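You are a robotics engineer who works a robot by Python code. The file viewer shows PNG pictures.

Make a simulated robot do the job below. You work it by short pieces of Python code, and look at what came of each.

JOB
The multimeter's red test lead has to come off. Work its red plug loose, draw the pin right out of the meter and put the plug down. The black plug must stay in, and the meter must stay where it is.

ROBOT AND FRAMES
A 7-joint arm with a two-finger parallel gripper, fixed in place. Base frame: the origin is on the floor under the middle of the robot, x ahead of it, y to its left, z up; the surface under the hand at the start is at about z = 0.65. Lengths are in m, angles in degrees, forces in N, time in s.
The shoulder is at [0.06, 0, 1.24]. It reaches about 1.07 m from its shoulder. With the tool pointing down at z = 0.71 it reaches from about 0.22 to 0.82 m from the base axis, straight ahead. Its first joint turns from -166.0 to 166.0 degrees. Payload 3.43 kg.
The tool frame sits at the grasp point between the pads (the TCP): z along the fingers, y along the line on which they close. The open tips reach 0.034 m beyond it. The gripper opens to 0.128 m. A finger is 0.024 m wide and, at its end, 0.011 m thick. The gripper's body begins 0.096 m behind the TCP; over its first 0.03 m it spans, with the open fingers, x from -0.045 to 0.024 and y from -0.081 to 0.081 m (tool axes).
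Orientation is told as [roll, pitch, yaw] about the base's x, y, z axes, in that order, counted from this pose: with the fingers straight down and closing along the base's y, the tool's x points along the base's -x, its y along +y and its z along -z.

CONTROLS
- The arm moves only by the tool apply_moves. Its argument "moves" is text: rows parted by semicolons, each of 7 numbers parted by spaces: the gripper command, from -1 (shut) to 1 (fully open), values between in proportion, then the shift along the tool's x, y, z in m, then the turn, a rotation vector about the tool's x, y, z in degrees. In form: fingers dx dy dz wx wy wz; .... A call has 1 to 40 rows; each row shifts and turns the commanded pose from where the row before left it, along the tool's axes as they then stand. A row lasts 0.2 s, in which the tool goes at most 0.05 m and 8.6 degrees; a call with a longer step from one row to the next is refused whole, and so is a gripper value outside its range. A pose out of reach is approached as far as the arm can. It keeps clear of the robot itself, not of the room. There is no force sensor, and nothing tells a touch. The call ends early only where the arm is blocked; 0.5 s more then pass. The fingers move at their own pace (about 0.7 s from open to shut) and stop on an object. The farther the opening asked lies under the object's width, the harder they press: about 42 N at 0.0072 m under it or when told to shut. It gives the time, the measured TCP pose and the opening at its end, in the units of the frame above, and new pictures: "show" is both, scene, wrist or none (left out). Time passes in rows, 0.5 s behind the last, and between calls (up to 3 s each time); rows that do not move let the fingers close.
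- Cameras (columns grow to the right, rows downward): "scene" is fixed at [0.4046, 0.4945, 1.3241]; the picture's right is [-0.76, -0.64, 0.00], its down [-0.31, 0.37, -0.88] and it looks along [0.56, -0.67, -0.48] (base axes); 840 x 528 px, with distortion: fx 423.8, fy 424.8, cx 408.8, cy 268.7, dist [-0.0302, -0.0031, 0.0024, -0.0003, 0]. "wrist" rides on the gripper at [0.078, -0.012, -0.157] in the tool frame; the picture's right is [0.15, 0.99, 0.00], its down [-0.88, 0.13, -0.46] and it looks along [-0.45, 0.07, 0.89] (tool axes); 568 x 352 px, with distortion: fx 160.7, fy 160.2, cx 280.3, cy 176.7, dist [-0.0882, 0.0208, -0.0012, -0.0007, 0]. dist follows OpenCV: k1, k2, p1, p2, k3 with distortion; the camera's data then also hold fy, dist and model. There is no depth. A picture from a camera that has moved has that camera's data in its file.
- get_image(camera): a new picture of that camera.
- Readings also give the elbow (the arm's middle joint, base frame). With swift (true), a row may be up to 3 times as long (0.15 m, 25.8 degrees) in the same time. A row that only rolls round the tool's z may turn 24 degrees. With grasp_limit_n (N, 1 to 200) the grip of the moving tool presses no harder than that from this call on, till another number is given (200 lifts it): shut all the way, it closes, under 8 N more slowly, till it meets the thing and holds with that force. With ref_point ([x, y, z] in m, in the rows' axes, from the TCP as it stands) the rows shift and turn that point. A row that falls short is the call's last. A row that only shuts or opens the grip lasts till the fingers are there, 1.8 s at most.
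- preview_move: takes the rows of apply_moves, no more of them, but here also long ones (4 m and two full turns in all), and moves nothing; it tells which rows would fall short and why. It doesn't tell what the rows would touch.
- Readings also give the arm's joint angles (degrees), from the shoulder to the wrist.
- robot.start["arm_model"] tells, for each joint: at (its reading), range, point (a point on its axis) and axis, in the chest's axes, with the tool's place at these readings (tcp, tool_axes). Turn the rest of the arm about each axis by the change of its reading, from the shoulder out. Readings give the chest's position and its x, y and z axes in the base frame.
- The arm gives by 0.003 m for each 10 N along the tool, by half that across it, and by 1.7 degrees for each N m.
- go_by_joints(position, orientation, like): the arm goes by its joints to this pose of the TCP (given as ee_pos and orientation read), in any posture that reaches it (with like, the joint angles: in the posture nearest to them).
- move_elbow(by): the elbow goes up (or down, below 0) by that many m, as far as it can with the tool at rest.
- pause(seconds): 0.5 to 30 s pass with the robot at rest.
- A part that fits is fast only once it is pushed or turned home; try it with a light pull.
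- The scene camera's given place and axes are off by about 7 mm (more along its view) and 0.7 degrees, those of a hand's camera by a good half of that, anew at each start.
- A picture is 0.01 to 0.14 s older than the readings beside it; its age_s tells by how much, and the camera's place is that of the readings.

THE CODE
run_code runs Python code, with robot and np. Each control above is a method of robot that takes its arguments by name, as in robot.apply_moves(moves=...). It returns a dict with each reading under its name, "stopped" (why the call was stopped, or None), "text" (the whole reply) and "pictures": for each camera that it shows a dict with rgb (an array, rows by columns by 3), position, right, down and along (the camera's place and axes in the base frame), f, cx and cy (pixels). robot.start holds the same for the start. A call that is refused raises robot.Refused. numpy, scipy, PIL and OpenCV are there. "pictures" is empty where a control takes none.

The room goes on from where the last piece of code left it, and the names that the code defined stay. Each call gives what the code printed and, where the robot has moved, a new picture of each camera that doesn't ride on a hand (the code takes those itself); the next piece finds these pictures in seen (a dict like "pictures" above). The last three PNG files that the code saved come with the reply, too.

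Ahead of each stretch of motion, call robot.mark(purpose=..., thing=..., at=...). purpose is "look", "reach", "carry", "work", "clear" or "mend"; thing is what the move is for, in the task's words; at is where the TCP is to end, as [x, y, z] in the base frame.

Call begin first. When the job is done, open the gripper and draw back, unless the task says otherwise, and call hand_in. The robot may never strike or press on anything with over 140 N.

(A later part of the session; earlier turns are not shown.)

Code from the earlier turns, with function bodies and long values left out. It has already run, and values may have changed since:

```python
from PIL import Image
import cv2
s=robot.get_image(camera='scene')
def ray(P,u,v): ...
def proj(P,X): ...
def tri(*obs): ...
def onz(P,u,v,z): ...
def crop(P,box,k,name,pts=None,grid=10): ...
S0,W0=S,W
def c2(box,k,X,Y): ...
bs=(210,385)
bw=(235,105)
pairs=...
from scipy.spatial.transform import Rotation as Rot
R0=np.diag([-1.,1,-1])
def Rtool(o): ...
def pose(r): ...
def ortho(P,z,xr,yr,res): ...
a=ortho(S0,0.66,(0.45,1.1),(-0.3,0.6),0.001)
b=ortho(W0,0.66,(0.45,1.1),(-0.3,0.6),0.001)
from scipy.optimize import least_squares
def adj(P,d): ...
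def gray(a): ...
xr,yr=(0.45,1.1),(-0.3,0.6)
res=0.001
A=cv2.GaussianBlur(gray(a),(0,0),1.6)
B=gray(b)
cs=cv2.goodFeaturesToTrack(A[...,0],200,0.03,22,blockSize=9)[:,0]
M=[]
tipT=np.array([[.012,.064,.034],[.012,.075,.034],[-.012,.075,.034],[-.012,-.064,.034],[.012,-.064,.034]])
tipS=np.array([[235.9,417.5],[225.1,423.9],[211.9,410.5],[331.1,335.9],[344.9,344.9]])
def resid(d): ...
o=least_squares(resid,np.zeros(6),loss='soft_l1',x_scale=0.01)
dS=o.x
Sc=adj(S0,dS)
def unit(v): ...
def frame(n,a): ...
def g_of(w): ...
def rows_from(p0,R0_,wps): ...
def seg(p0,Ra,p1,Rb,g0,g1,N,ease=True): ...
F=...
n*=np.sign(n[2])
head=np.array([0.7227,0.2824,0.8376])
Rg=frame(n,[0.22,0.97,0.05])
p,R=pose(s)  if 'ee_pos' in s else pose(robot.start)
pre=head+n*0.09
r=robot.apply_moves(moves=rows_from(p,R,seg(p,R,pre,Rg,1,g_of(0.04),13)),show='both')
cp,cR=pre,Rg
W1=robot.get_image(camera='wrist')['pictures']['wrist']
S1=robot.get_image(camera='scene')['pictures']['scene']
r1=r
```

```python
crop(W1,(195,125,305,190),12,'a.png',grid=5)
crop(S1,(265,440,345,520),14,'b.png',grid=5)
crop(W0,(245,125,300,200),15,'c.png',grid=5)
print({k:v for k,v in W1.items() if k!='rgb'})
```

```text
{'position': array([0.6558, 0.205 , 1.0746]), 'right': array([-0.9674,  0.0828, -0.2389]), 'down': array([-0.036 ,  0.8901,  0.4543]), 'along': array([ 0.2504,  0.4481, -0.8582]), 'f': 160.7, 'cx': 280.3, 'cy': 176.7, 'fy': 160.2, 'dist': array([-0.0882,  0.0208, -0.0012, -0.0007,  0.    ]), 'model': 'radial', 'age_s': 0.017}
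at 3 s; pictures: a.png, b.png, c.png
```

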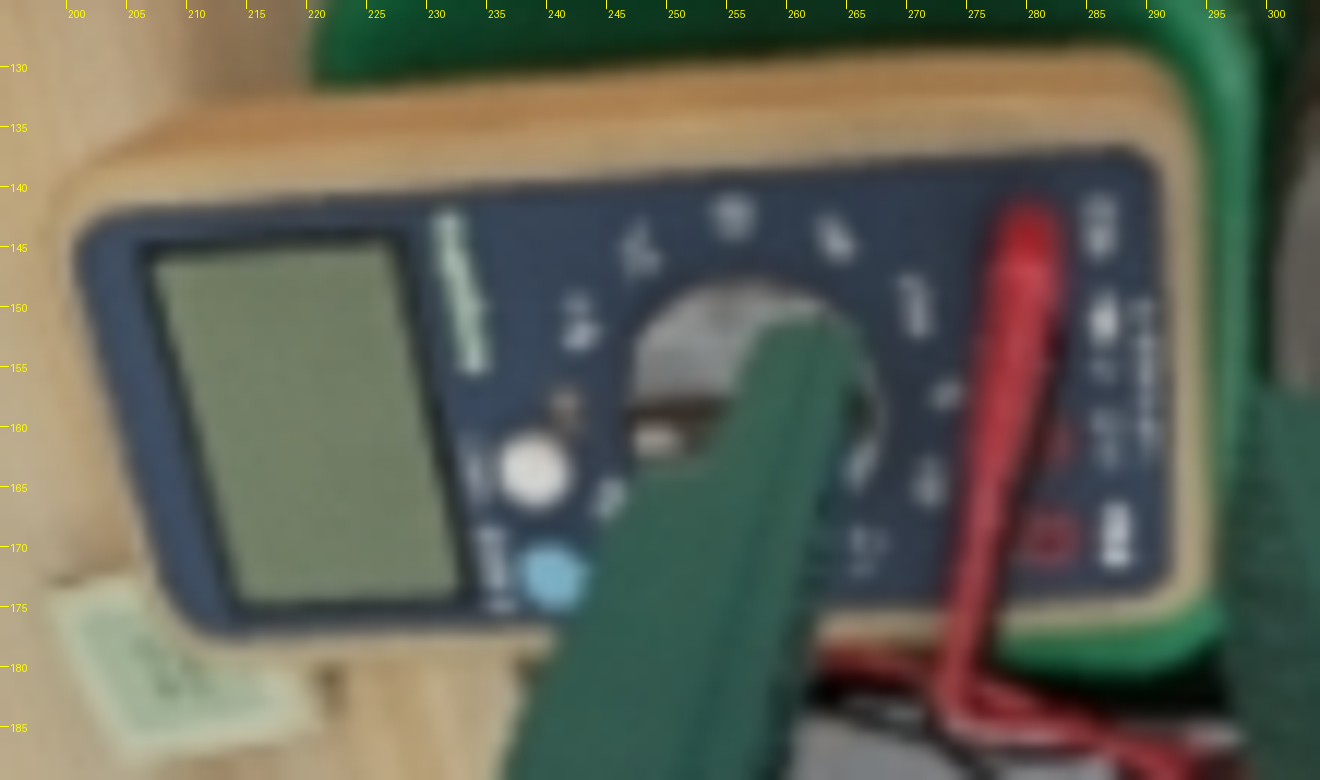

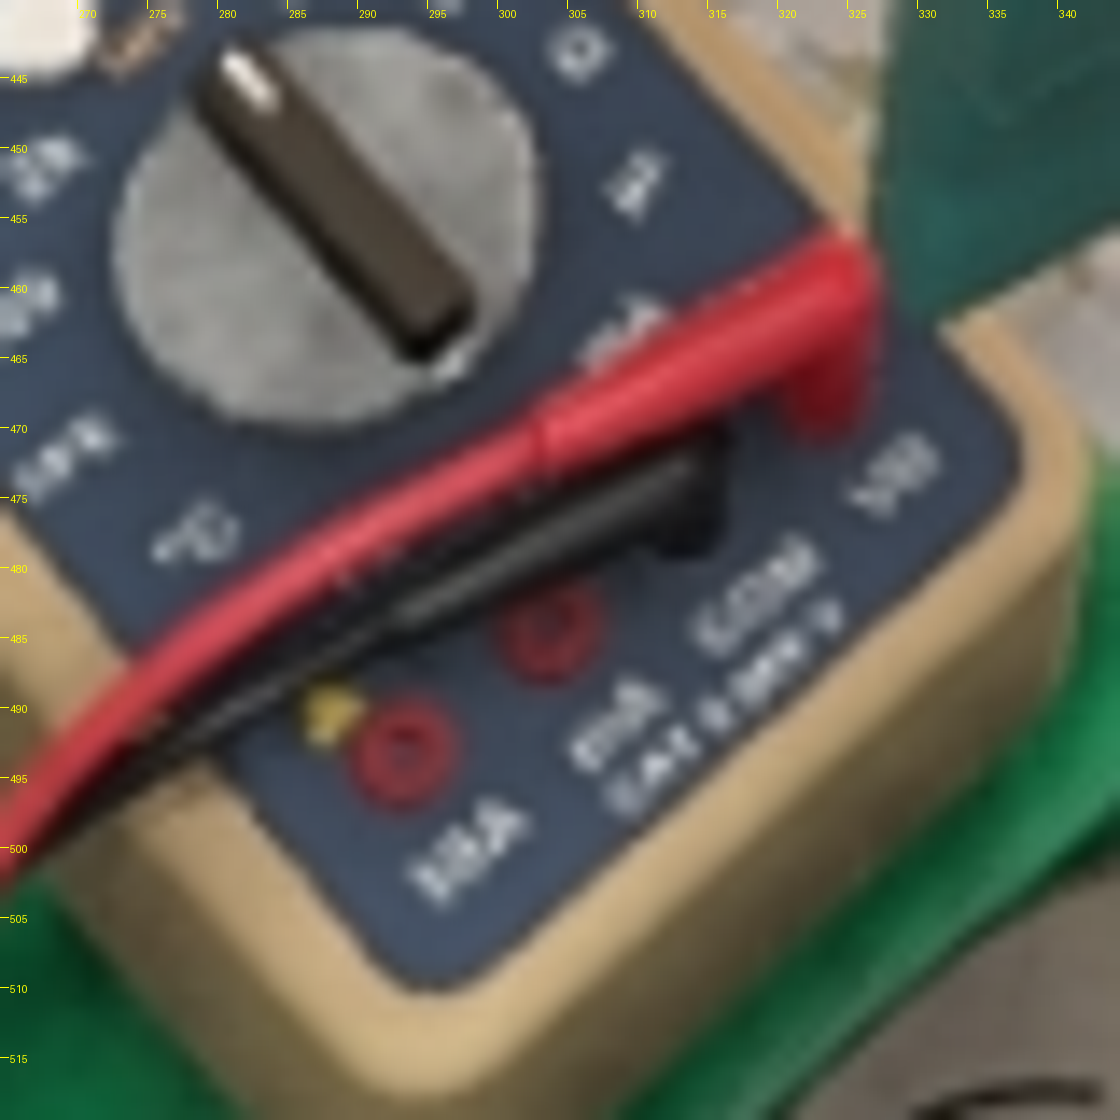

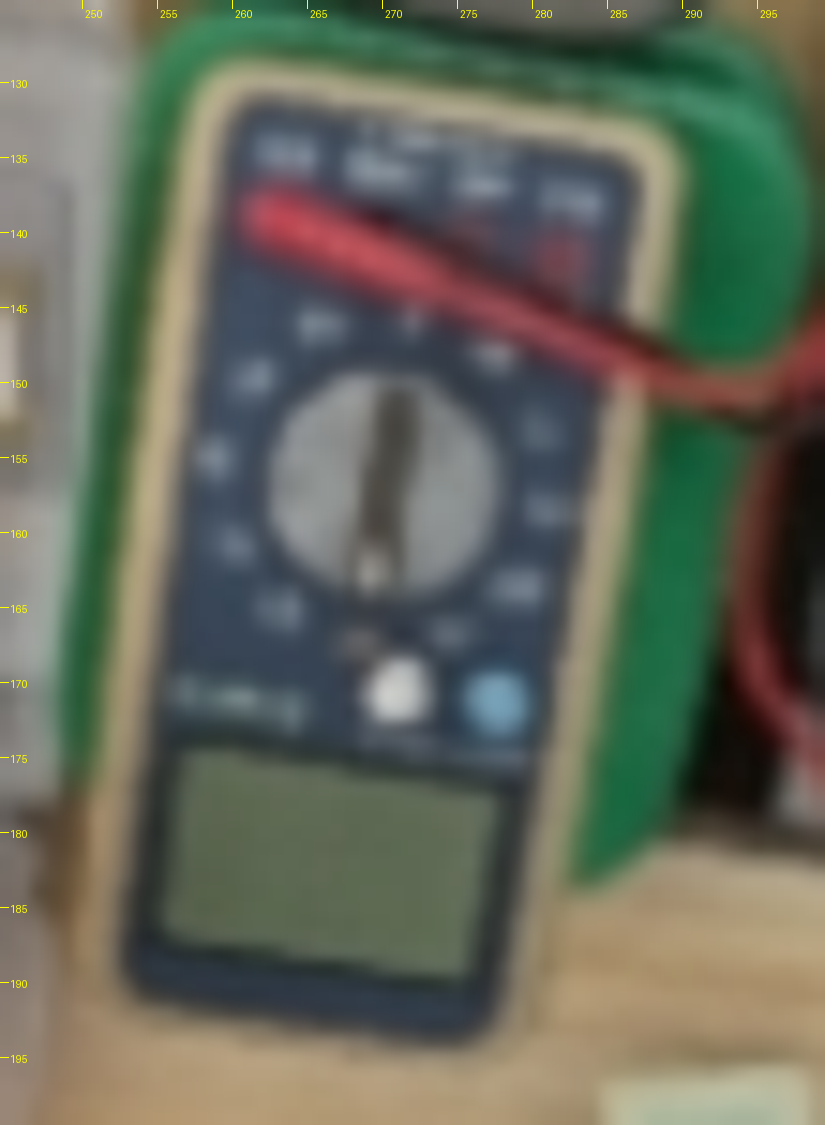

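```python
pA,RA=pose(robot.start);pB,RB=pose(r1)
def wadj(P,Rt,d): return adj(P,np.r_[Rt@d[:3],Rt@d[3:]])
s8=lambda X,Y:c2((210,385),8,X,Y); s14=lambda X,Y:c2((265,440),14,X,Y)
w0=lambda X,Y:c2((245,125),15,X,Y); w1=lambda X,Y:c2((195,125),12,X,Y)
FE={
'white':dict(S=s8(464,455),W0=w0(398,691),W1=w1(534,470)),
'blue':dict(S=s8(370,520),W0=w0(497,703),W1=w1(553,576)),
'lcdTL':dict(S=s8(178,325),W0=w0(468,980),W1=w1(240,603)),
'lcdTR':dict(S=s8(465,136),W0=w0(160,937),W1=w1(151,261)),
'lcdBR':dict(S=s8(587,268),W0=w0(182,745),W1=w1(388,247)),
'lcdBL':dict(S=s8(302,472),W0=w0(502,792),W1=w1(460,595)),
'10A':dict(S=s14(403,752),W0=w0(561,260),W1=w1(1049,540)),
'VO':dict(S=s14(895,474),W0=w0(286,156),W1=w1(1099,226)),
'COM':dict(S=s14(757,596),W0=w0(383,173),W1=w1(1104,337)),
'mAt':dict(S=s14(617,728),W0=w0(481,186),W1=w1(1108,438)),
'10At':dict(S=s14(468,850),W0=w0(570,203),W1=w1(1116,536)),
'ohm':dict(S=s14(578,52),W0=w0(213,458),W1=w1(732,217)),
'uF':dict(S=s14(636,184),W0=w0(254,379),W1=w1(836,240)),
'C':dict(S=s14(198,535),W0=w0(541,428),W1=w1(865,548)),
'off':dict(S=s8(521,462),W0=w0(358,644),W1=w1(565,408)),
'mark':dict(S=s14(249,78),W0=w0(370,570),W1=w1(657,438)),
'red':dict(S=s8(1144,393),W0=c2((140,120),5,466,124),W1=c2((0,0),2.5,654,227)),
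'spk':dict(W0=c2((235,105),10,473,89),W1=c2((215,100),9,937,520)),
}
tipW=[((.012,-.064,.034),c2((140,120),5,458,143)),((-.012,-.064,.034),c2((140,120),5,458,228)),((.012,.064,.034),c2((140,120),5,964,211)),((-.012,.064,.034),c2((140,120),5,938,293))]
Mg=[(u,v) for u,v in M[:-17] if tri((Sc,*u),(W0,*v))[1][0]<0.0008]+M[-4:]
def cams(d): return dict(S=adj(S0,d[:6]),W0=wadj(W0,RA,d[6:]),W1=wadj(W1,RB,d[6:]))
def resid(d):
    C=cams(d);r=[(proj(C['S'],pA+tipT@RA.T)-tipS).ravel()/1.2]
    r.append((proj(C['S'],pB+RB@np.array([-.012,.02,.034]))[0]*0))
    for t,uv in tipW: r.append((proj(C['W0'],pA+RA@np.array(t))[0]-uv)/0.6)
    for u,v in Mg:
        X,_=tri((C['S'],*u),(C['W0'],*v));r.append((proj(C['W0'],X)[0]-v)/0.4)
    for k,ob in FE.items():
        X,_=tri(*[(C[c],*uv) for c,uv in ob.items()])
        for c,uv in ob.items(): r.append((proj(C[c],X)[0]-uv)/0.35)
    r+= [d[:3]/0.006,d[3:6]/np.radians(.5),d[6:9]/0.0025,d[9:]/np.radians(.3)]
    return np.concatenate(r)
o=least_squares(resid,np.r_[dS,np.zeros(6)],loss='soft_l1',x_scale=0.01);D=o.x
print(D[:3].round(4),np.degrees(D[3:6]).round(2),D[6:9].round(4),np.degrees(D[9:]).round(2),np.round(o.fun[:20],1),np.median(abs(o.fun)))
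C=cams(D);PT={}
for k,ob in FE.items():
    PT[k],e=tri(*[(C[c],*uv) for c,uv in ob.items()]);print(k,PT[k].round(4),np.round(e,4))
F=np.array([PT[k] for k in('lcdTL','lcdTR','lcdBR','lcdBL','VO','COM','mAt','10At','ohm','uF','C','off')])
n=np.linalg.svd(F-F.mean(0))[2][2];n*=np.sign(n[2]);print(n,((F-F.mean(0))@n).round(4))
```

```text
[ 0.0126 -0.0047 -0.0023] [ 0.06  1.01 -0.84] [-0.0013 -0.0001 -0.0029] [0.2  0.33 0.04] [ 0.1 -0.6 -0.7  0.6 -1.7 -0.2 -1.2 -1.2 -0.1 -1.   0.   0.   1.  -0.8
  0.6  0.3 -0.6  0.2 -0.3  0.1] 0.15052064132575538
white [0.8068 0.3102 0.8281] [0.0001 0.0002 0.0001]
blue [0.8067 0.3282 0.8289] [0.0003 0.0003 0.0001]
lcdTL [0.8597 0.3302 0.8382] [0.0002 0.0004 0.0004]
lcdTR [0.8584 0.2725 0.8382] [0.0002 0.0002 0.0002]
lcdBR [0.8218 0.2731 0.8309] [0.0001 0.0002 0.0001]
lcdBL [0.823  0.3311 0.8309] [0.0004 0.0003 0.0002]
10A [0.7298 0.3284 0.81  ] [0.0001 0.0001 0.0001]
VO [0.7194 0.2793 0.8057] [0.0001 0.0002 0.0002]
COM [0.7197 0.2962 0.806 ] [0.0001 0.0004 0.0002]
mAt [0.72   0.3129 0.8051] [0.0002 0.0001 0.0002]
10At [0.7202 0.329  0.8061] [0.0003 0.0005 0.0004]
ohm [0.7715 0.2733 0.8179] [0.0004 0.0006 0.0003]
uF [0.7571 0.2783 0.8146] [0.0002 0.0001 0.0002]
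C [0.759  0.3289 0.8141] [0.0002 0.0003 0.0002]
off [0.8022 0.3022 0.8221] [0.0005 0.0007 0.0003]
mark [0.7822 0.3027 0.8333] [0.0002 0.0001 0.0003]
red [0.771  0.188  0.7578] [0.0002 0.0005 0.0003]
spk [0.6637 0.3185 0.7687] [0.0001 0.0001]
[-0.22893851  0.00745237  0.97341236] [ 0.     -0.0001  0.0012  0.0013  0.0001  0.0004 -0.0004  0.0006 -0.
  0.0001 -0.0005 -0.0027]
at 3 s; pictures: none, as the robot has not moved
```

```python
e2=unit(PT['10At']-PT['VO']+PT['lcdTL']-PT['lcdTR']+PT['lcdBL']-PT['lcdBR']);e2=unit(e2-n*(e2@n));e1=np.cross(e2,n)
O=F.mean(0);sock=PT['10A']-(PT['10At']-PT['VO']);sock=sock-n*((sock-O)@n)
E=np.c_[e1,e2,n];print(E,sock)
for k in PT: print(k,((PT[k]-sock)@E*1000).round(1))
def cyl(a,b,ra,rb):
    ax=unit(b-a);u=unit(np.cross(ax,[.3,.5,.8]));v=np.cross(ax,u);t=np.linspace(0,2*np.pi,32,endpoint=False)
    c=np.outer(np.cos(t),u)+np.outer(np.sin(t),v)
    return np.vstack([a+c*ra,b+c*rb])
def model(q):
    x,y,H,ha,phi,rb,ra,re=q
    b=sock+e1*x+e2*y;a=np.cos(phi)*e2+np.sin(phi)*e1
    return [cyl(b+n*.001,b+n*H,rb,rb),cyl(b+n*ha,b+n*ha+a*.031,ra,re)]
def overlay(P,box,k,name,parts):
    im=cv2.resize(P['rgb'][box[1]:box[3],box[0]:box[2]],None,fx=k,fy=k,interpolation=cv2.INTER_CUBIC)
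    for pts in parts:
        uv=(proj(P,pts)-box[:2]+.5)*k
        cv2.polylines(im,[cv2.convexHull(uv.astype(np.int32))],True,(0,255,255),1)
    if name: Image.fromarray(im).save(name)
    return im
views=[(dict(C['S'],rgb=S0['rgb']),(296,450,334,480)),(C['W0'],(256,132,280,150)),(C['W1'],(270,137,290,165))]
def redness(P,box):
    a=P['rgb'][box[1]:box[3],box[0]:box[2]].astype(float)
    return np.clip(((a[...,0]-a[...,1])/(a[...,0]+a[...,1]+20)+0.08)/0.42,0,1)
def rend(P,box,parts,k=16):
    m=np.zeros(((box[3]-box[1])*k,(box[2]-box[0])*k),np.uint8)
    for pts in parts:
        uv=((proj(P,pts)-box[:2]+.5)*k-.5)*16
        cv2.fillConvexPoly(m,cv2.convexHull(uv.astype(np.int32)),255,cv2.LINE_AA,4)
    return cv2.GaussianBlur(cv2.resize(m.astype(np.float32)/255,None,fx=1/k,fy=1/k,interpolation=cv2.INTER_AREA),(0,0),.6)
q0=np.array([0,0,.027,.023,.28,.0045,.0045,.0035])
msk=[cv2.dilate((rend(P,b,[model(q0)[0],cyl(sock+n*.023,sock+n*.023+(.96*e2+.28*e1)*.022,.004,.004)])>.3).astype(np.uint8),np.ones((5,5),np.uint8)) for P,b in views]
sc=np.array([.001]*4+[.03]+[.001]*3)
f=lambda z:np.concatenate([((rend(P,b,model(q0+z*sc))-redness(P,b))*m).ravel() for (P,b),m in zip(views,msk)])
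def jac(z):
    return np.array([(f(z+.25*e)-f(z-.25*e))/.5 for e in np.eye(8)]).T
o=least_squares(f,np.zeros(8),jac);q=q0+o.x*sc;print(q.round(4),np.degrees(q[4]))
ims=[overlay(P,b,16,None,model(q)) for P,b in views]
Hh=max(i.shape[0] for i in ims)
Image.fromarray(np.hstack([np.pad(i,((0,Hh-i.shape[0]),(0,8),(0,0))) for i in ims])).save('a.png')
```

```text
[[ 0.97321418  0.02100774 -0.22893851]
 [-0.019828    0.99977563  0.00745237]
 [ 0.2290437  -0.00271335  0.97341236]] [0.72930544 0.27868217 0.80794007]
white [79.4 33.1  2.1]
blue [79.2 51.1  3.1]
lcdTL [132.8  54.2   0. ]
lcdTR [ 1.327e+02 -3.600e+00 -1.000e-01]
lcdBR [95.4 -3.7  1.2]
lcdBL [95.4 54.4  1.3]
10A [-0.1 49.7  2.3]
VO [-10.2   0.4   0.1]
COM [-10.1  17.3   0.4]
mAt [-10.4  34.1  -0.4]
10At [-10.3  50.2   0.6]
ohm [43.4 -4.5 -0. ]
uF [28.6  0.2  0.1]
C [29.3 50.8 -0.5]
off [73.7 25.  -2.7]
mark [56.8 25.1 12.8]
red [ 30.9 -89.7 -59.1]
spk [-73.7  38.5 -22.9]
[0.0002 0.0005 0.0241 0.0193 0.1827 0.0057 0.0068 0.0063] 10.465205968300161
at 3 s; pictures: a.png
```

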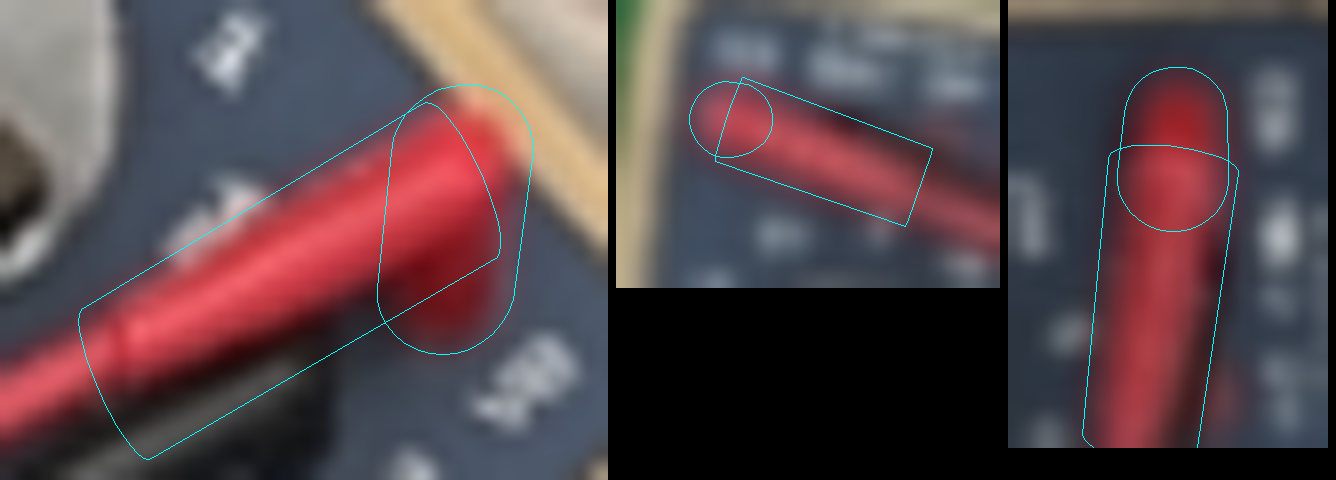

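```python
def redness(P,box):
    a=P['rgb'][box[1]:box[3],box[0]:box[2]].astype(float)
    return np.clip((a[...,0]-np.maximum(a[...,1],a[...,2])-5)/95,0,1)
o=least_squares(f,np.zeros(8),jac);q=q0+o.x*sc;print(q.round(4),np.degrees(q[4]))
qb=q.copy();qb[1]+=.0166;qb[2]-=.011;qb[3]-=.011
views2=[(dict(C['S'],rgb=S0['rgb']),(286,450,334,490))]+views[1:]
ims=[overlay(P,b,16,None,model(q)+model(qb)) for P,b in views2]
Hh=max(i.shape[0] for i in ims)
Image.fromarray(np.hstack([np.pad(i,((0,Hh-i.shape[0]),(0,8),(0,0))) for i in ims])).save('a.png')
```

```text
[-1.000e-04  4.000e-04  2.800e-02  2.200e-02  2.219e-01  3.700e-03
  4.800e-03  3.700e-03] 12.711242375421
at 3 s; pictures: a.png
```

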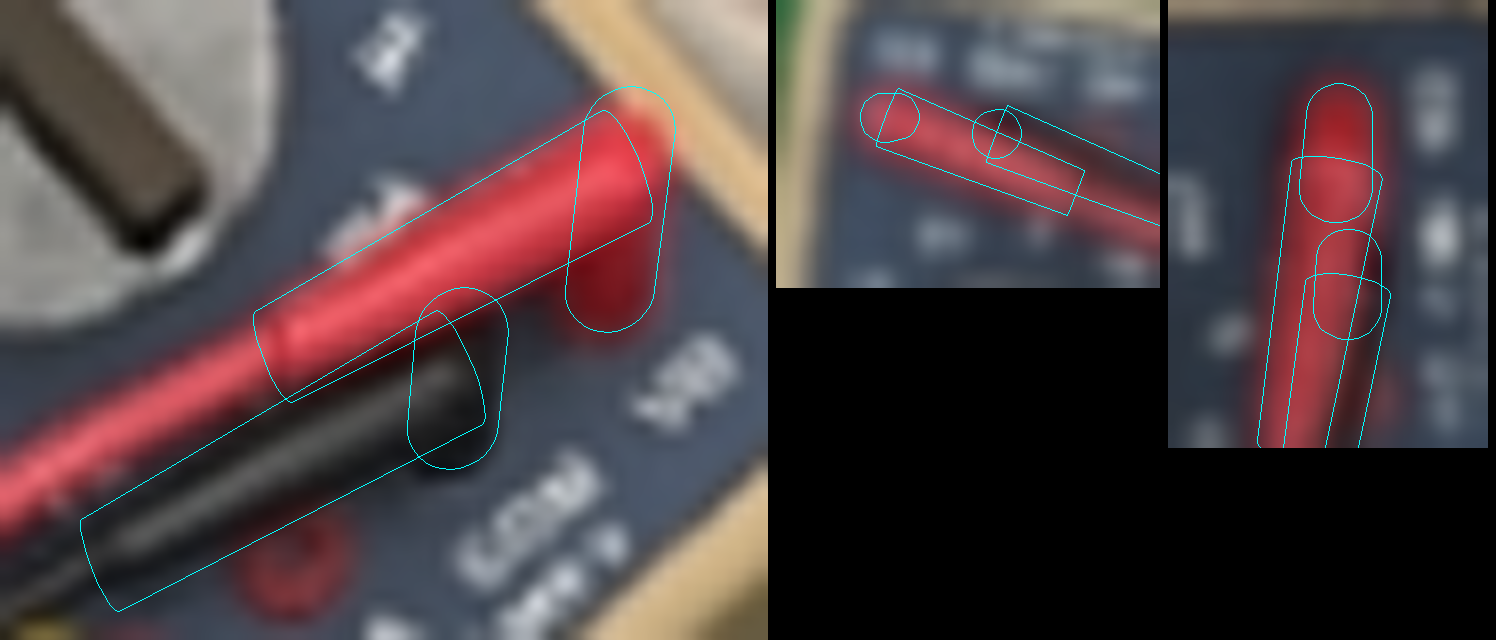

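```python
phi=np.radians(12.7);av=np.cos(phi)*e2+np.sin(phi)*e1
axis0=sock+e2*0.0003
Rg=frame(n,av);pg=axis0+n*(0.012+0.034)-av*0.004
print(pg,Rot.from_matrix(Rg@R0.T).as_euler('xyz',degrees=True))
robot.mark(purpose='reach',thing='red plug',at=[float(x) for x in pg])
r=robot.apply_moves(moves=rows_from(cp,cR,seg(cp,cR,pg,Rg,g_of(.04),g_of(.028),7)))
print(r['text']);cp,cR=pg,Rg;r2=r
def snap():
    return robot.get_image(camera='scene')['pictures']['scene'],robot.get_image(camera='wrist')['pictures']['wrist']
S2,W2=snap()
q=np.array([0,.0003,.026,.022,phi,.0045,.0046,.0036])
W2c=wadj(W2,pose(r)[1],D[6:]);S2c=adj(S2,D[:6])
overlay(W2c,(240,130,320,200),14,'a.png',model(q))
crop(S2,(260,400,370,520),9,'b.png')
print([ (k,proj(W2c,PT[k])[0].round(1)) for k in('white','blue','10A','spk')])
crop(W2,(170,110,360,220),7,'c.png',proj(W2c,np.array(list(PT.values()))))
```

```text
[0.71784276 0.27544108 0.8525254 ] [-12.96124584  -2.73447161  76.42497121]
t: 4.9
ee_pos: [0.7187, 0.2746, 0.8515]
orientation: [-13.0, -2.9, 76.6]
width: 0.0283
joint angles: [12.6, 86.4, -105.5, 81.2, 75.3, -70.0, -2.9]
elbow: [0.4902, -0.0561, 1.2019]
joints allow a turn about the tool's z of: [260.0, -170.0]
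chest position: [0.0598, 0.0004, 1.2399]
chest axes: [[1.0, -0.0002, 0.0], [0.0002, 1.0, 0.0], [0.0, 0.0, 1.0]]
[('white', array([228.7, 188.9])), ('blue', array([231.3, 199.2])), ('10A', array([282.9, 195.2])), ('spk', array([328.1, 177.8]))]
at 5 s; pictures: scene, a.png, b.png, c.png
```

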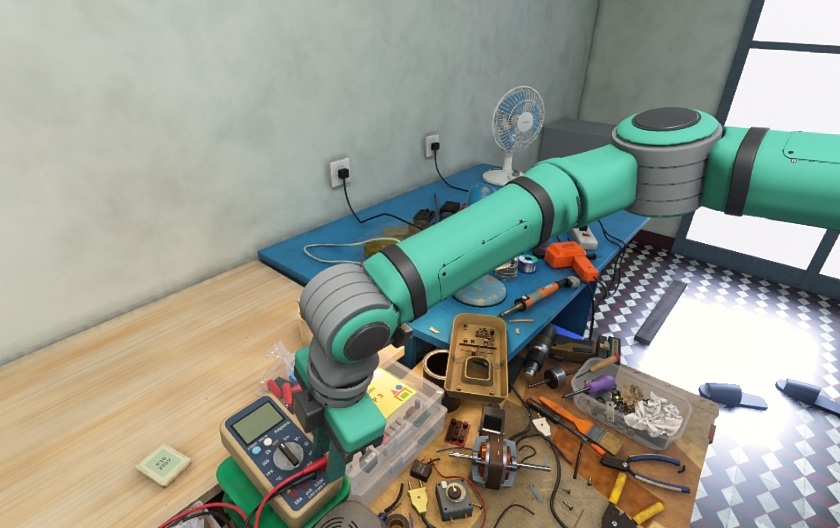

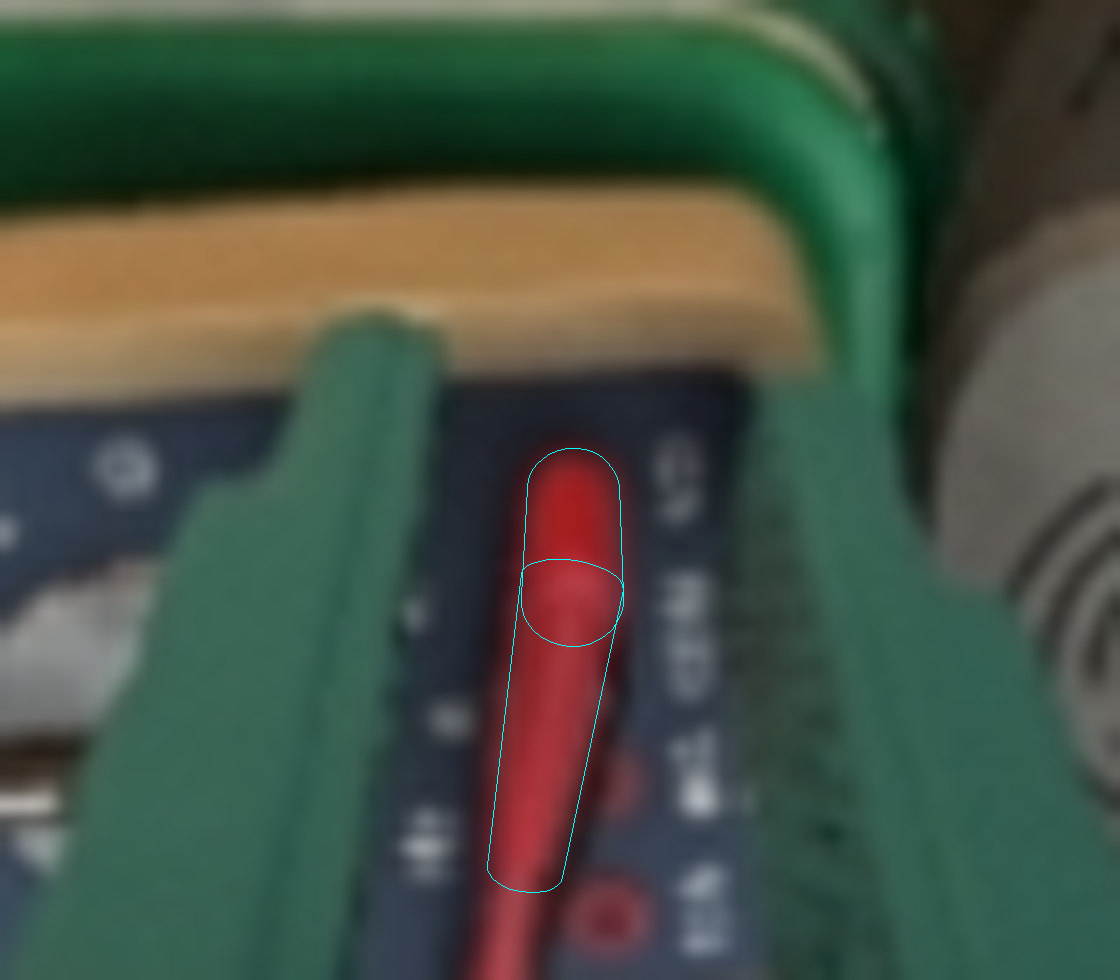

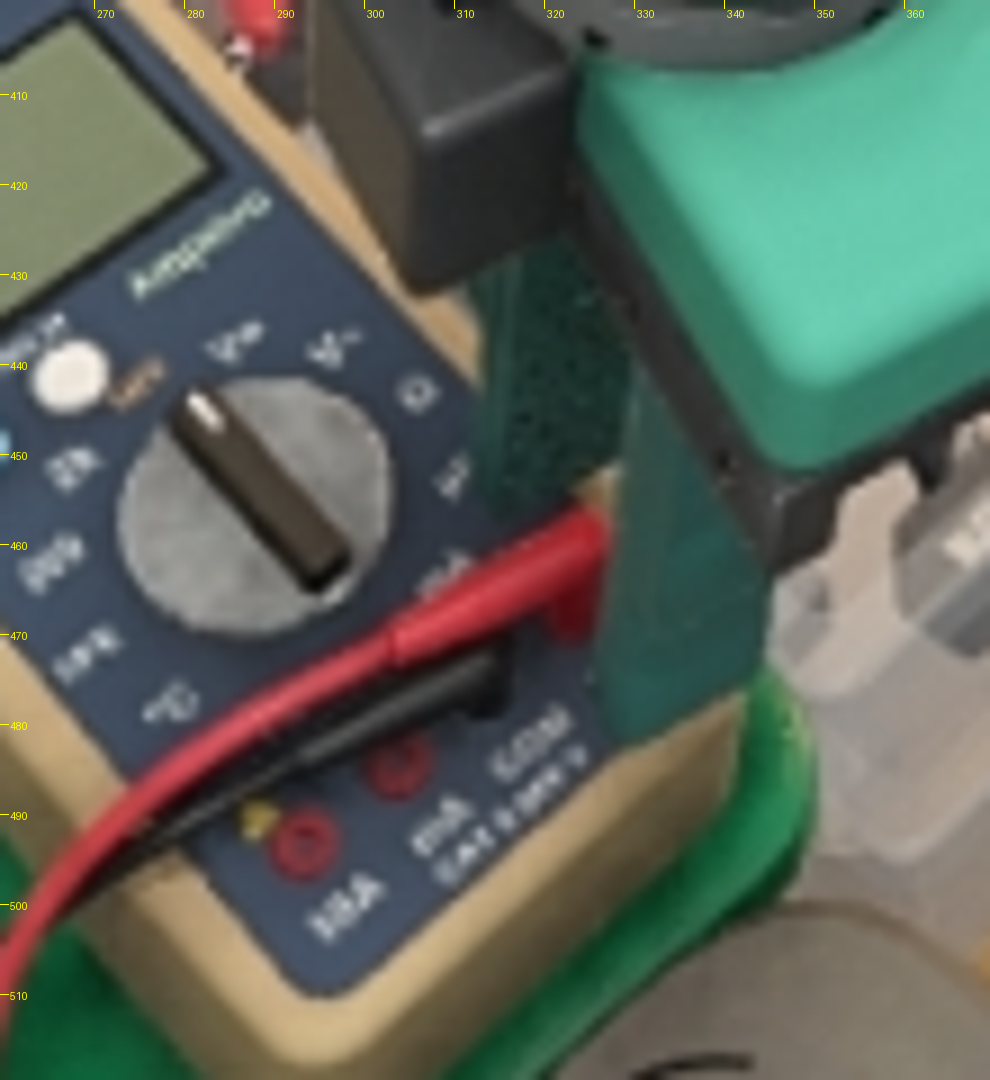

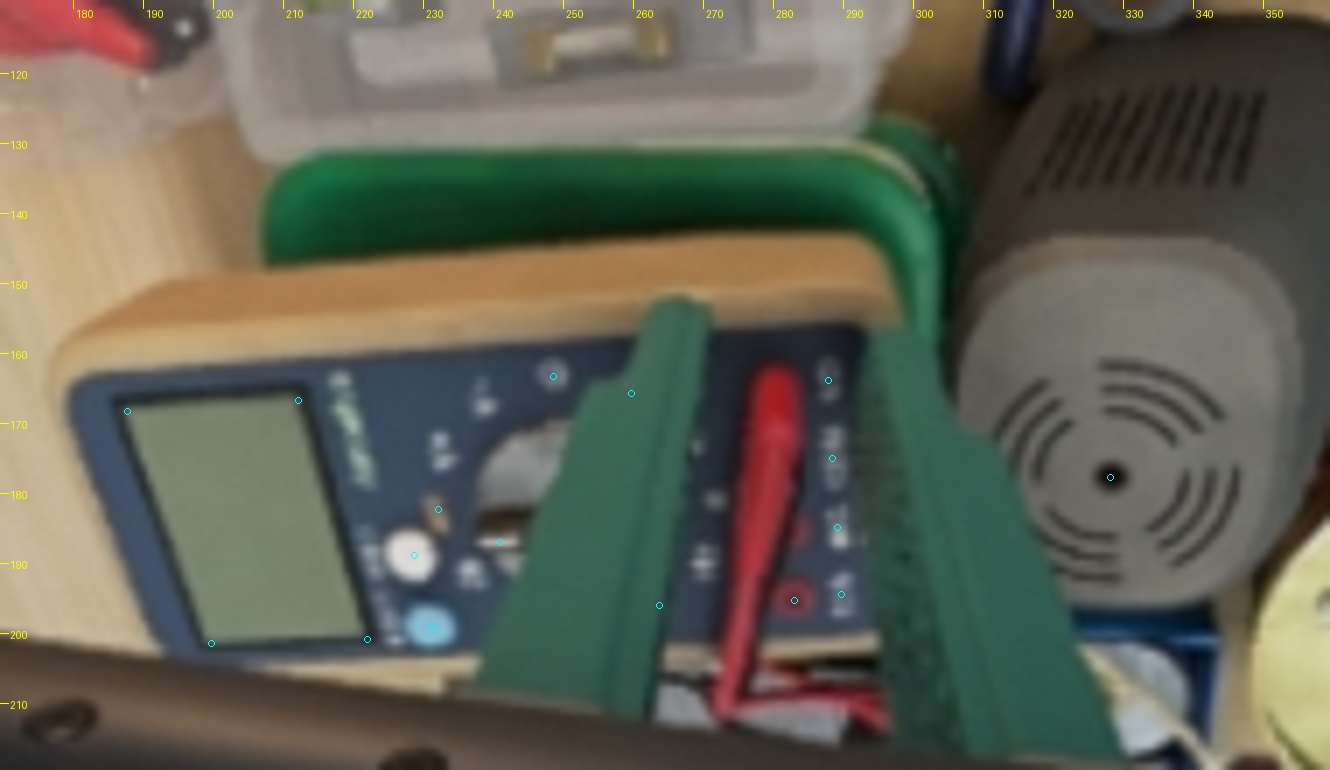

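```python
p2,R2=pose(r2)
tp=np.array([[.012,-.01415,.034],[.012,.01415,.034],[-.012,-.01415,.034],[-.012,.01415,.034],[.012,-.01415,0],[.012,.01415,0]])
print(proj(W2c,p2+tp@R2.T).round(1))
print('axis in tool',((axis0+n*.022-p2)@R2*1000).round(1))
crop(W2,(255,145,310,205),18,'a.png',proj(W2c,p2+tp@R2.T),grid=5)
crop(S2,(300,440,350,490),18,'b.png',proj(S2c,p2+tp@R2.T),grid=5)
def g32(P):
    g=cv2.cvtColor(P['rgb'],cv2.COLOR_RGB2GRAY).astype(np.float32);return cv2.GaussianBlur(g,(0,0),.7)
def shift(Pa,Pb,u,v,h=7,sr=10):
    A_,B_=g32(Pa),g32(Pb);u,v=int(round(u)),int(round(v))
    T=A_[v-h:v+h+1,u-h:u+h+1];x0,y0=u-h-sr,v-h-sr;I=B_[y0:v+h+sr+1,x0:u+h+sr+1]
    _,m,_,l=cv2.minMaxLoc(cv2.matchTemplate(I,T,cv2.TM_CCOEFF_NORMED))
    Wm=np.array([[1,0,l[0]],[0,1,l[1]]],np.float32)
    try: m,Wm=cv2.findTransformECC(T,I,Wm,cv2.MOTION_TRANSLATION,(3,50,1e-5),None,1)
    except cv2.error: pass
    return np.array([Wm[0,2]-sr,Wm[1,2]-sr]),m
TR={'lcdTL':(232,425),'lcdBL':(247,444),'blue':(256,450),'10A':(296,498),'corner':(295,511),'CAT':(311,493),'black':(306,477),'green':(219,470),'K10':(164,463)}
def track(Sx):
    print('  '.join(f"{k}:({d[0]:+.2f},{d[1]:+.2f}|{m:.2f})" for k,(d,m) in((k,shift(S0,Sx,*uv)) for k,uv in TR.items())))
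track(S1);track(S2)
for nm,v in(('n',n),('e1',e1),('e2',e2)): print(nm,(proj(S2c,PT['10A']+v*.001)-proj(S2c,PT['10A'])).round(2),(proj(W2c,PT['10A']+v*.001)-proj(W2c,PT['10A'])).round(2))
```

```text
[[270.6 154. ]
 [292.7 157.1]
 [268.5 171. ]
 [289.5 173.8]
 [268.8 164.2]
 [294.8 167.7]]
axis in tool [-4.6  0.8 22.8]
lcdTL:(+0.10,+0.14|0.93)  lcdBL:(+0.05,+0.03|1.00)  blue:(+0.02,-0.01|1.00)  10A:(-0.02,+0.02|1.00)  corner:(-0.03,+0.04|1.00)  CAT:(+0.02,+0.03|1.00)  black:(-0.03,+0.07|1.00)  green:(+0.01,-0.14|1.00)  K10:(-0.00,-0.01|1.00)
lcdTL:(+0.08,+0.14|0.92)  lcdBL:(+0.08,+0.00|1.00)  blue:(+0.01,-0.02|1.00)  10A:(-0.03,+0.03|1.00)  corner:(+0.03,+0.04|1.00)  CAT:(+0.01,+0.00|1.00)  black:(-0.11,+0.11|0.99)  green:(+0.01,-0.13|1.00)  K10:(-0.01,+0.03|1.00)
n [[ 0.01 -0.35]] [[0.01 0.37]]
e1 [[-0.49 -0.59]] [[-0.66  0.04]]
e2 [[-0.65  0.56]] [[0.04 0.55]]
at 5 s; pictures: a.png, b.png
```

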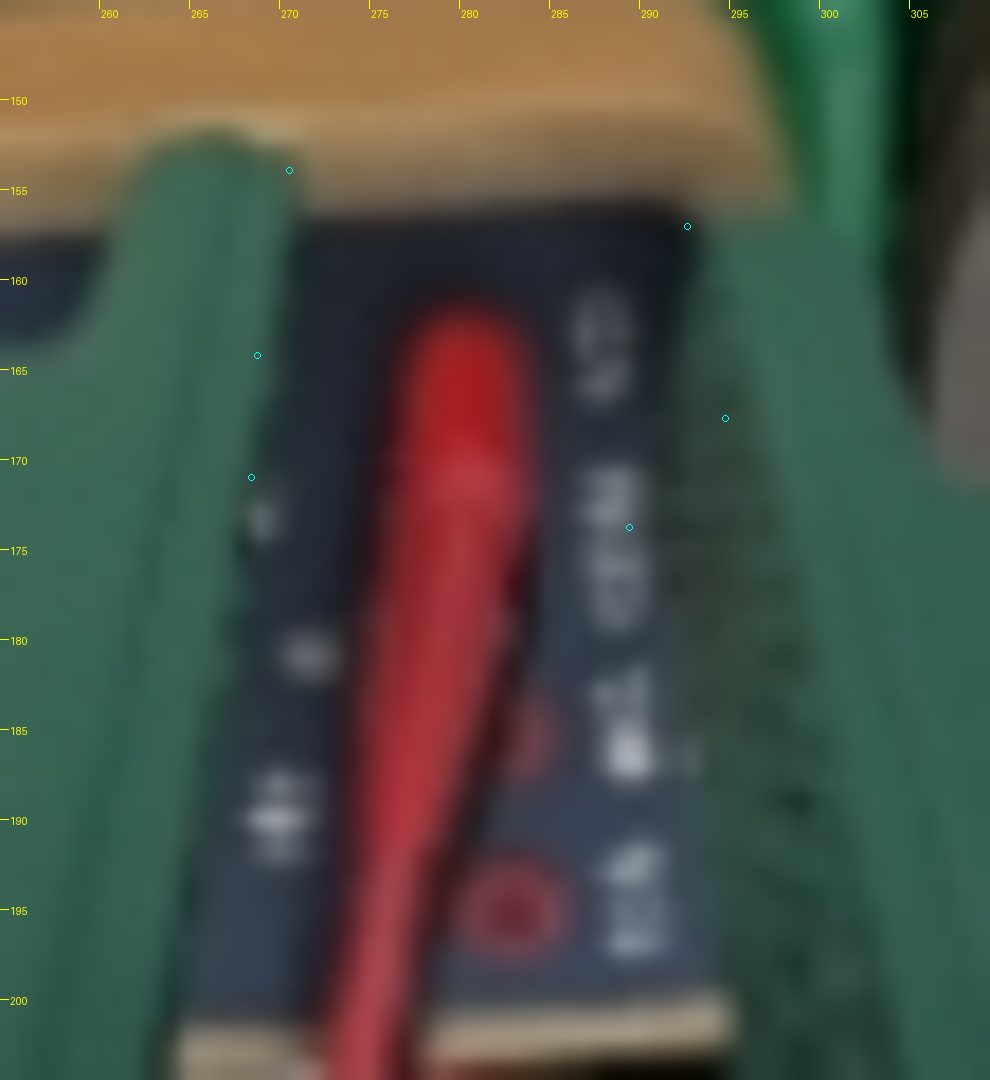

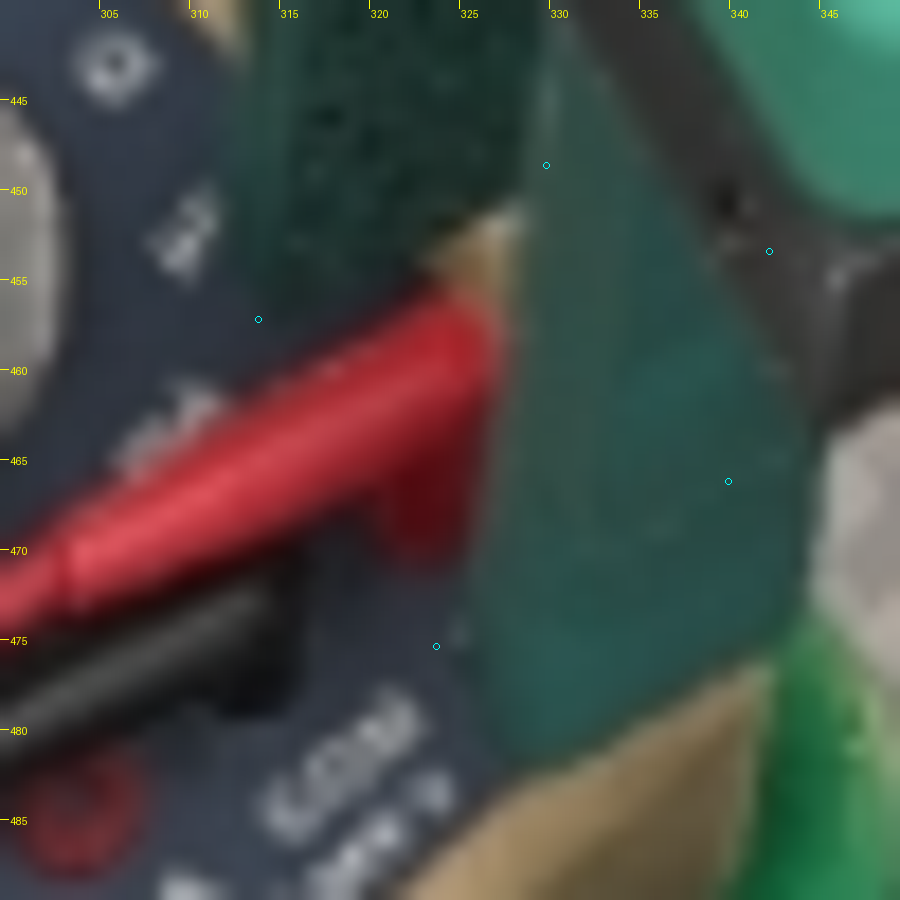

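```python
robot.mark(purpose='reach',thing='red plug',at=[float(x) for x in pg])
r=robot.apply_moves(moves='-1 0 0 0 0 0 0',grasp_limit_n=30)
print(r['text']);r3=r
S3,W3=snap();track(S3)
def look(Sx,Wx):
    crop(Sx,(210,385,370,528),7,'a.png',grid=20);crop(Wx,(170,110,360,220),7,'b.png',grid=20)
look(S3,W3)
```

```text
t: 6.4
ee_pos: [0.7166, 0.2734, 0.851]
orientation: [-13.0, -2.9, 76.6]
width: 0.0076
joint angles: [12.7, 86.3, -105.5, 81.3, 75.3, -70.1, -2.9]
elbow: [0.4901, -0.0584, 1.201]
joints allow a turn about the tool's z of: [260.0, -170.0]
chest position: [0.0598, 0.0004, 1.2399]
chest axes: [[1.0, -0.0002, 0.0001], [0.0002, 1.0, 0.0], [-0.0001, 0.0, 1.0]]
lcdTL:(+0.78,+0.22|0.92)  lcdBL:(+0.82,+0.14|0.99)  blue:(+0.79,+0.09|1.00)  10A:(+0.77,+0.09|1.00)  corner:(+0.89,+0.13|1.00)  CAT:(+0.79,+0.11|0.99)  black:(+0.63,+0.18|0.99)  green:(+0.63,-0.03|1.00)  K10:(-0.02,-0.00|1.00)
at 7 s; pictures: scene, a.png, b.png
```

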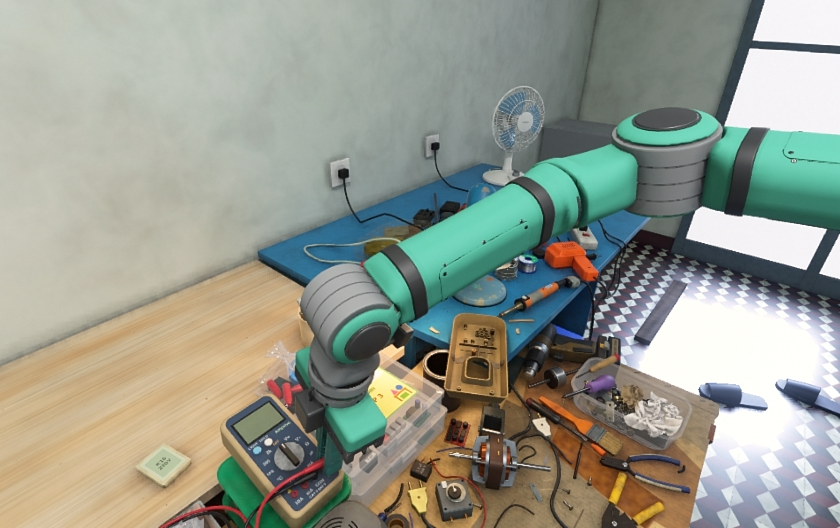

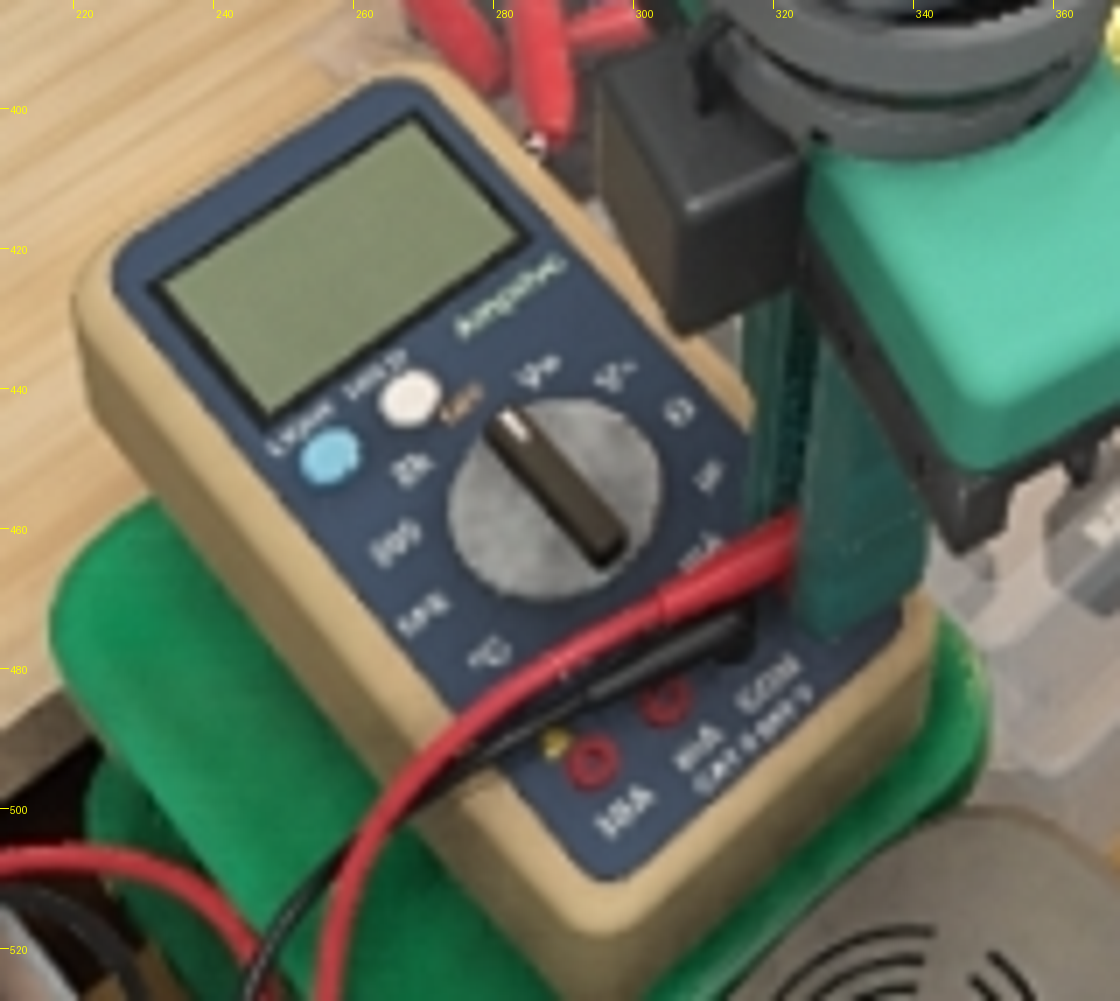

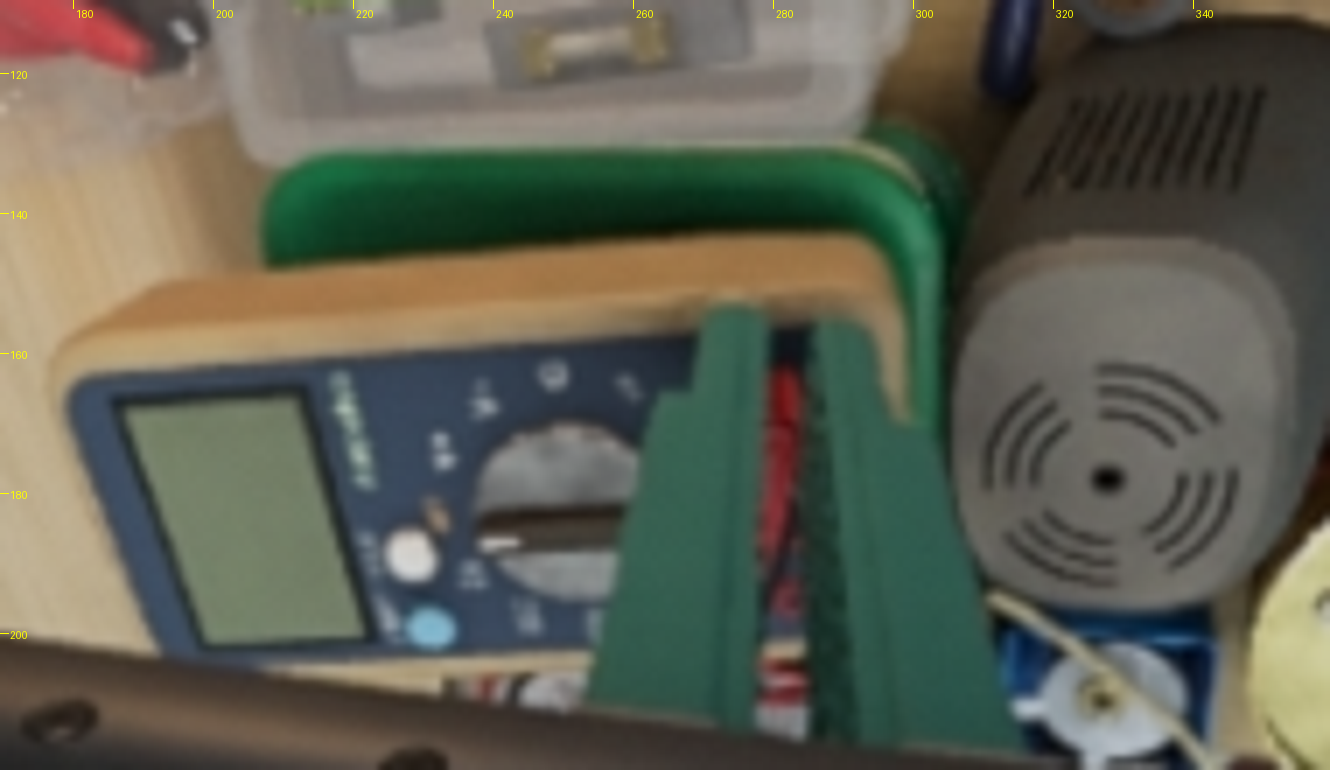

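```python
ref=[-0.0046,0,0.02]
robot.mark(purpose='work',thing='red plug',at=[float(x) for x in pg+n*0.001])
rows=[(-6,.0001),(-6,.0001),(8,.0002),(8,.0002),(8,.0002)]
r=robot.apply_moves(moves='; '.join(f'-1 0 0 {-dz:.5f} 0 0 {a_}' for a_,dz in rows),ref_point=ref)
print(r['text']);r4=r
S4,W4=snap();track(S4);look(S4,W4)
```

```text
t: 8.0
ee_pos: [0.7173, 0.272, 0.8531]
orientation: [-12.1, -5.1, 64.5]
width: 0.0076
joint angles: [12.8, 86.1, -105.0, 81.2, 75.2, -70.9, 9.1]
elbow: [0.4922, -0.0604, 1.1959]
joints allow a turn about the tool's z of: [250.0, -180.0]
chest position: [0.0587, 0.0005, 1.239]
chest axes: [[1.0, -0.0007, 0.0], [0.0007, 1.0, 0.0], [0.0, 0.0, 1.0]]
lcdTL:(+0.75,+0.23|0.92)  lcdBL:(+0.76,+0.11|0.99)  blue:(+0.74,+0.10|1.00)  10A:(+0.77,+0.04|0.99)  corner:(+0.89,+0.12|1.00)  CAT:(+0.75,+0.10|0.99)  black:(-2.66,+2.20|0.75)  green:(+0.61,-0.14|1.00)  K10:(-0.02,+0.02|1.00)
at 8 s; pictures: scene, a.png, b.png
```

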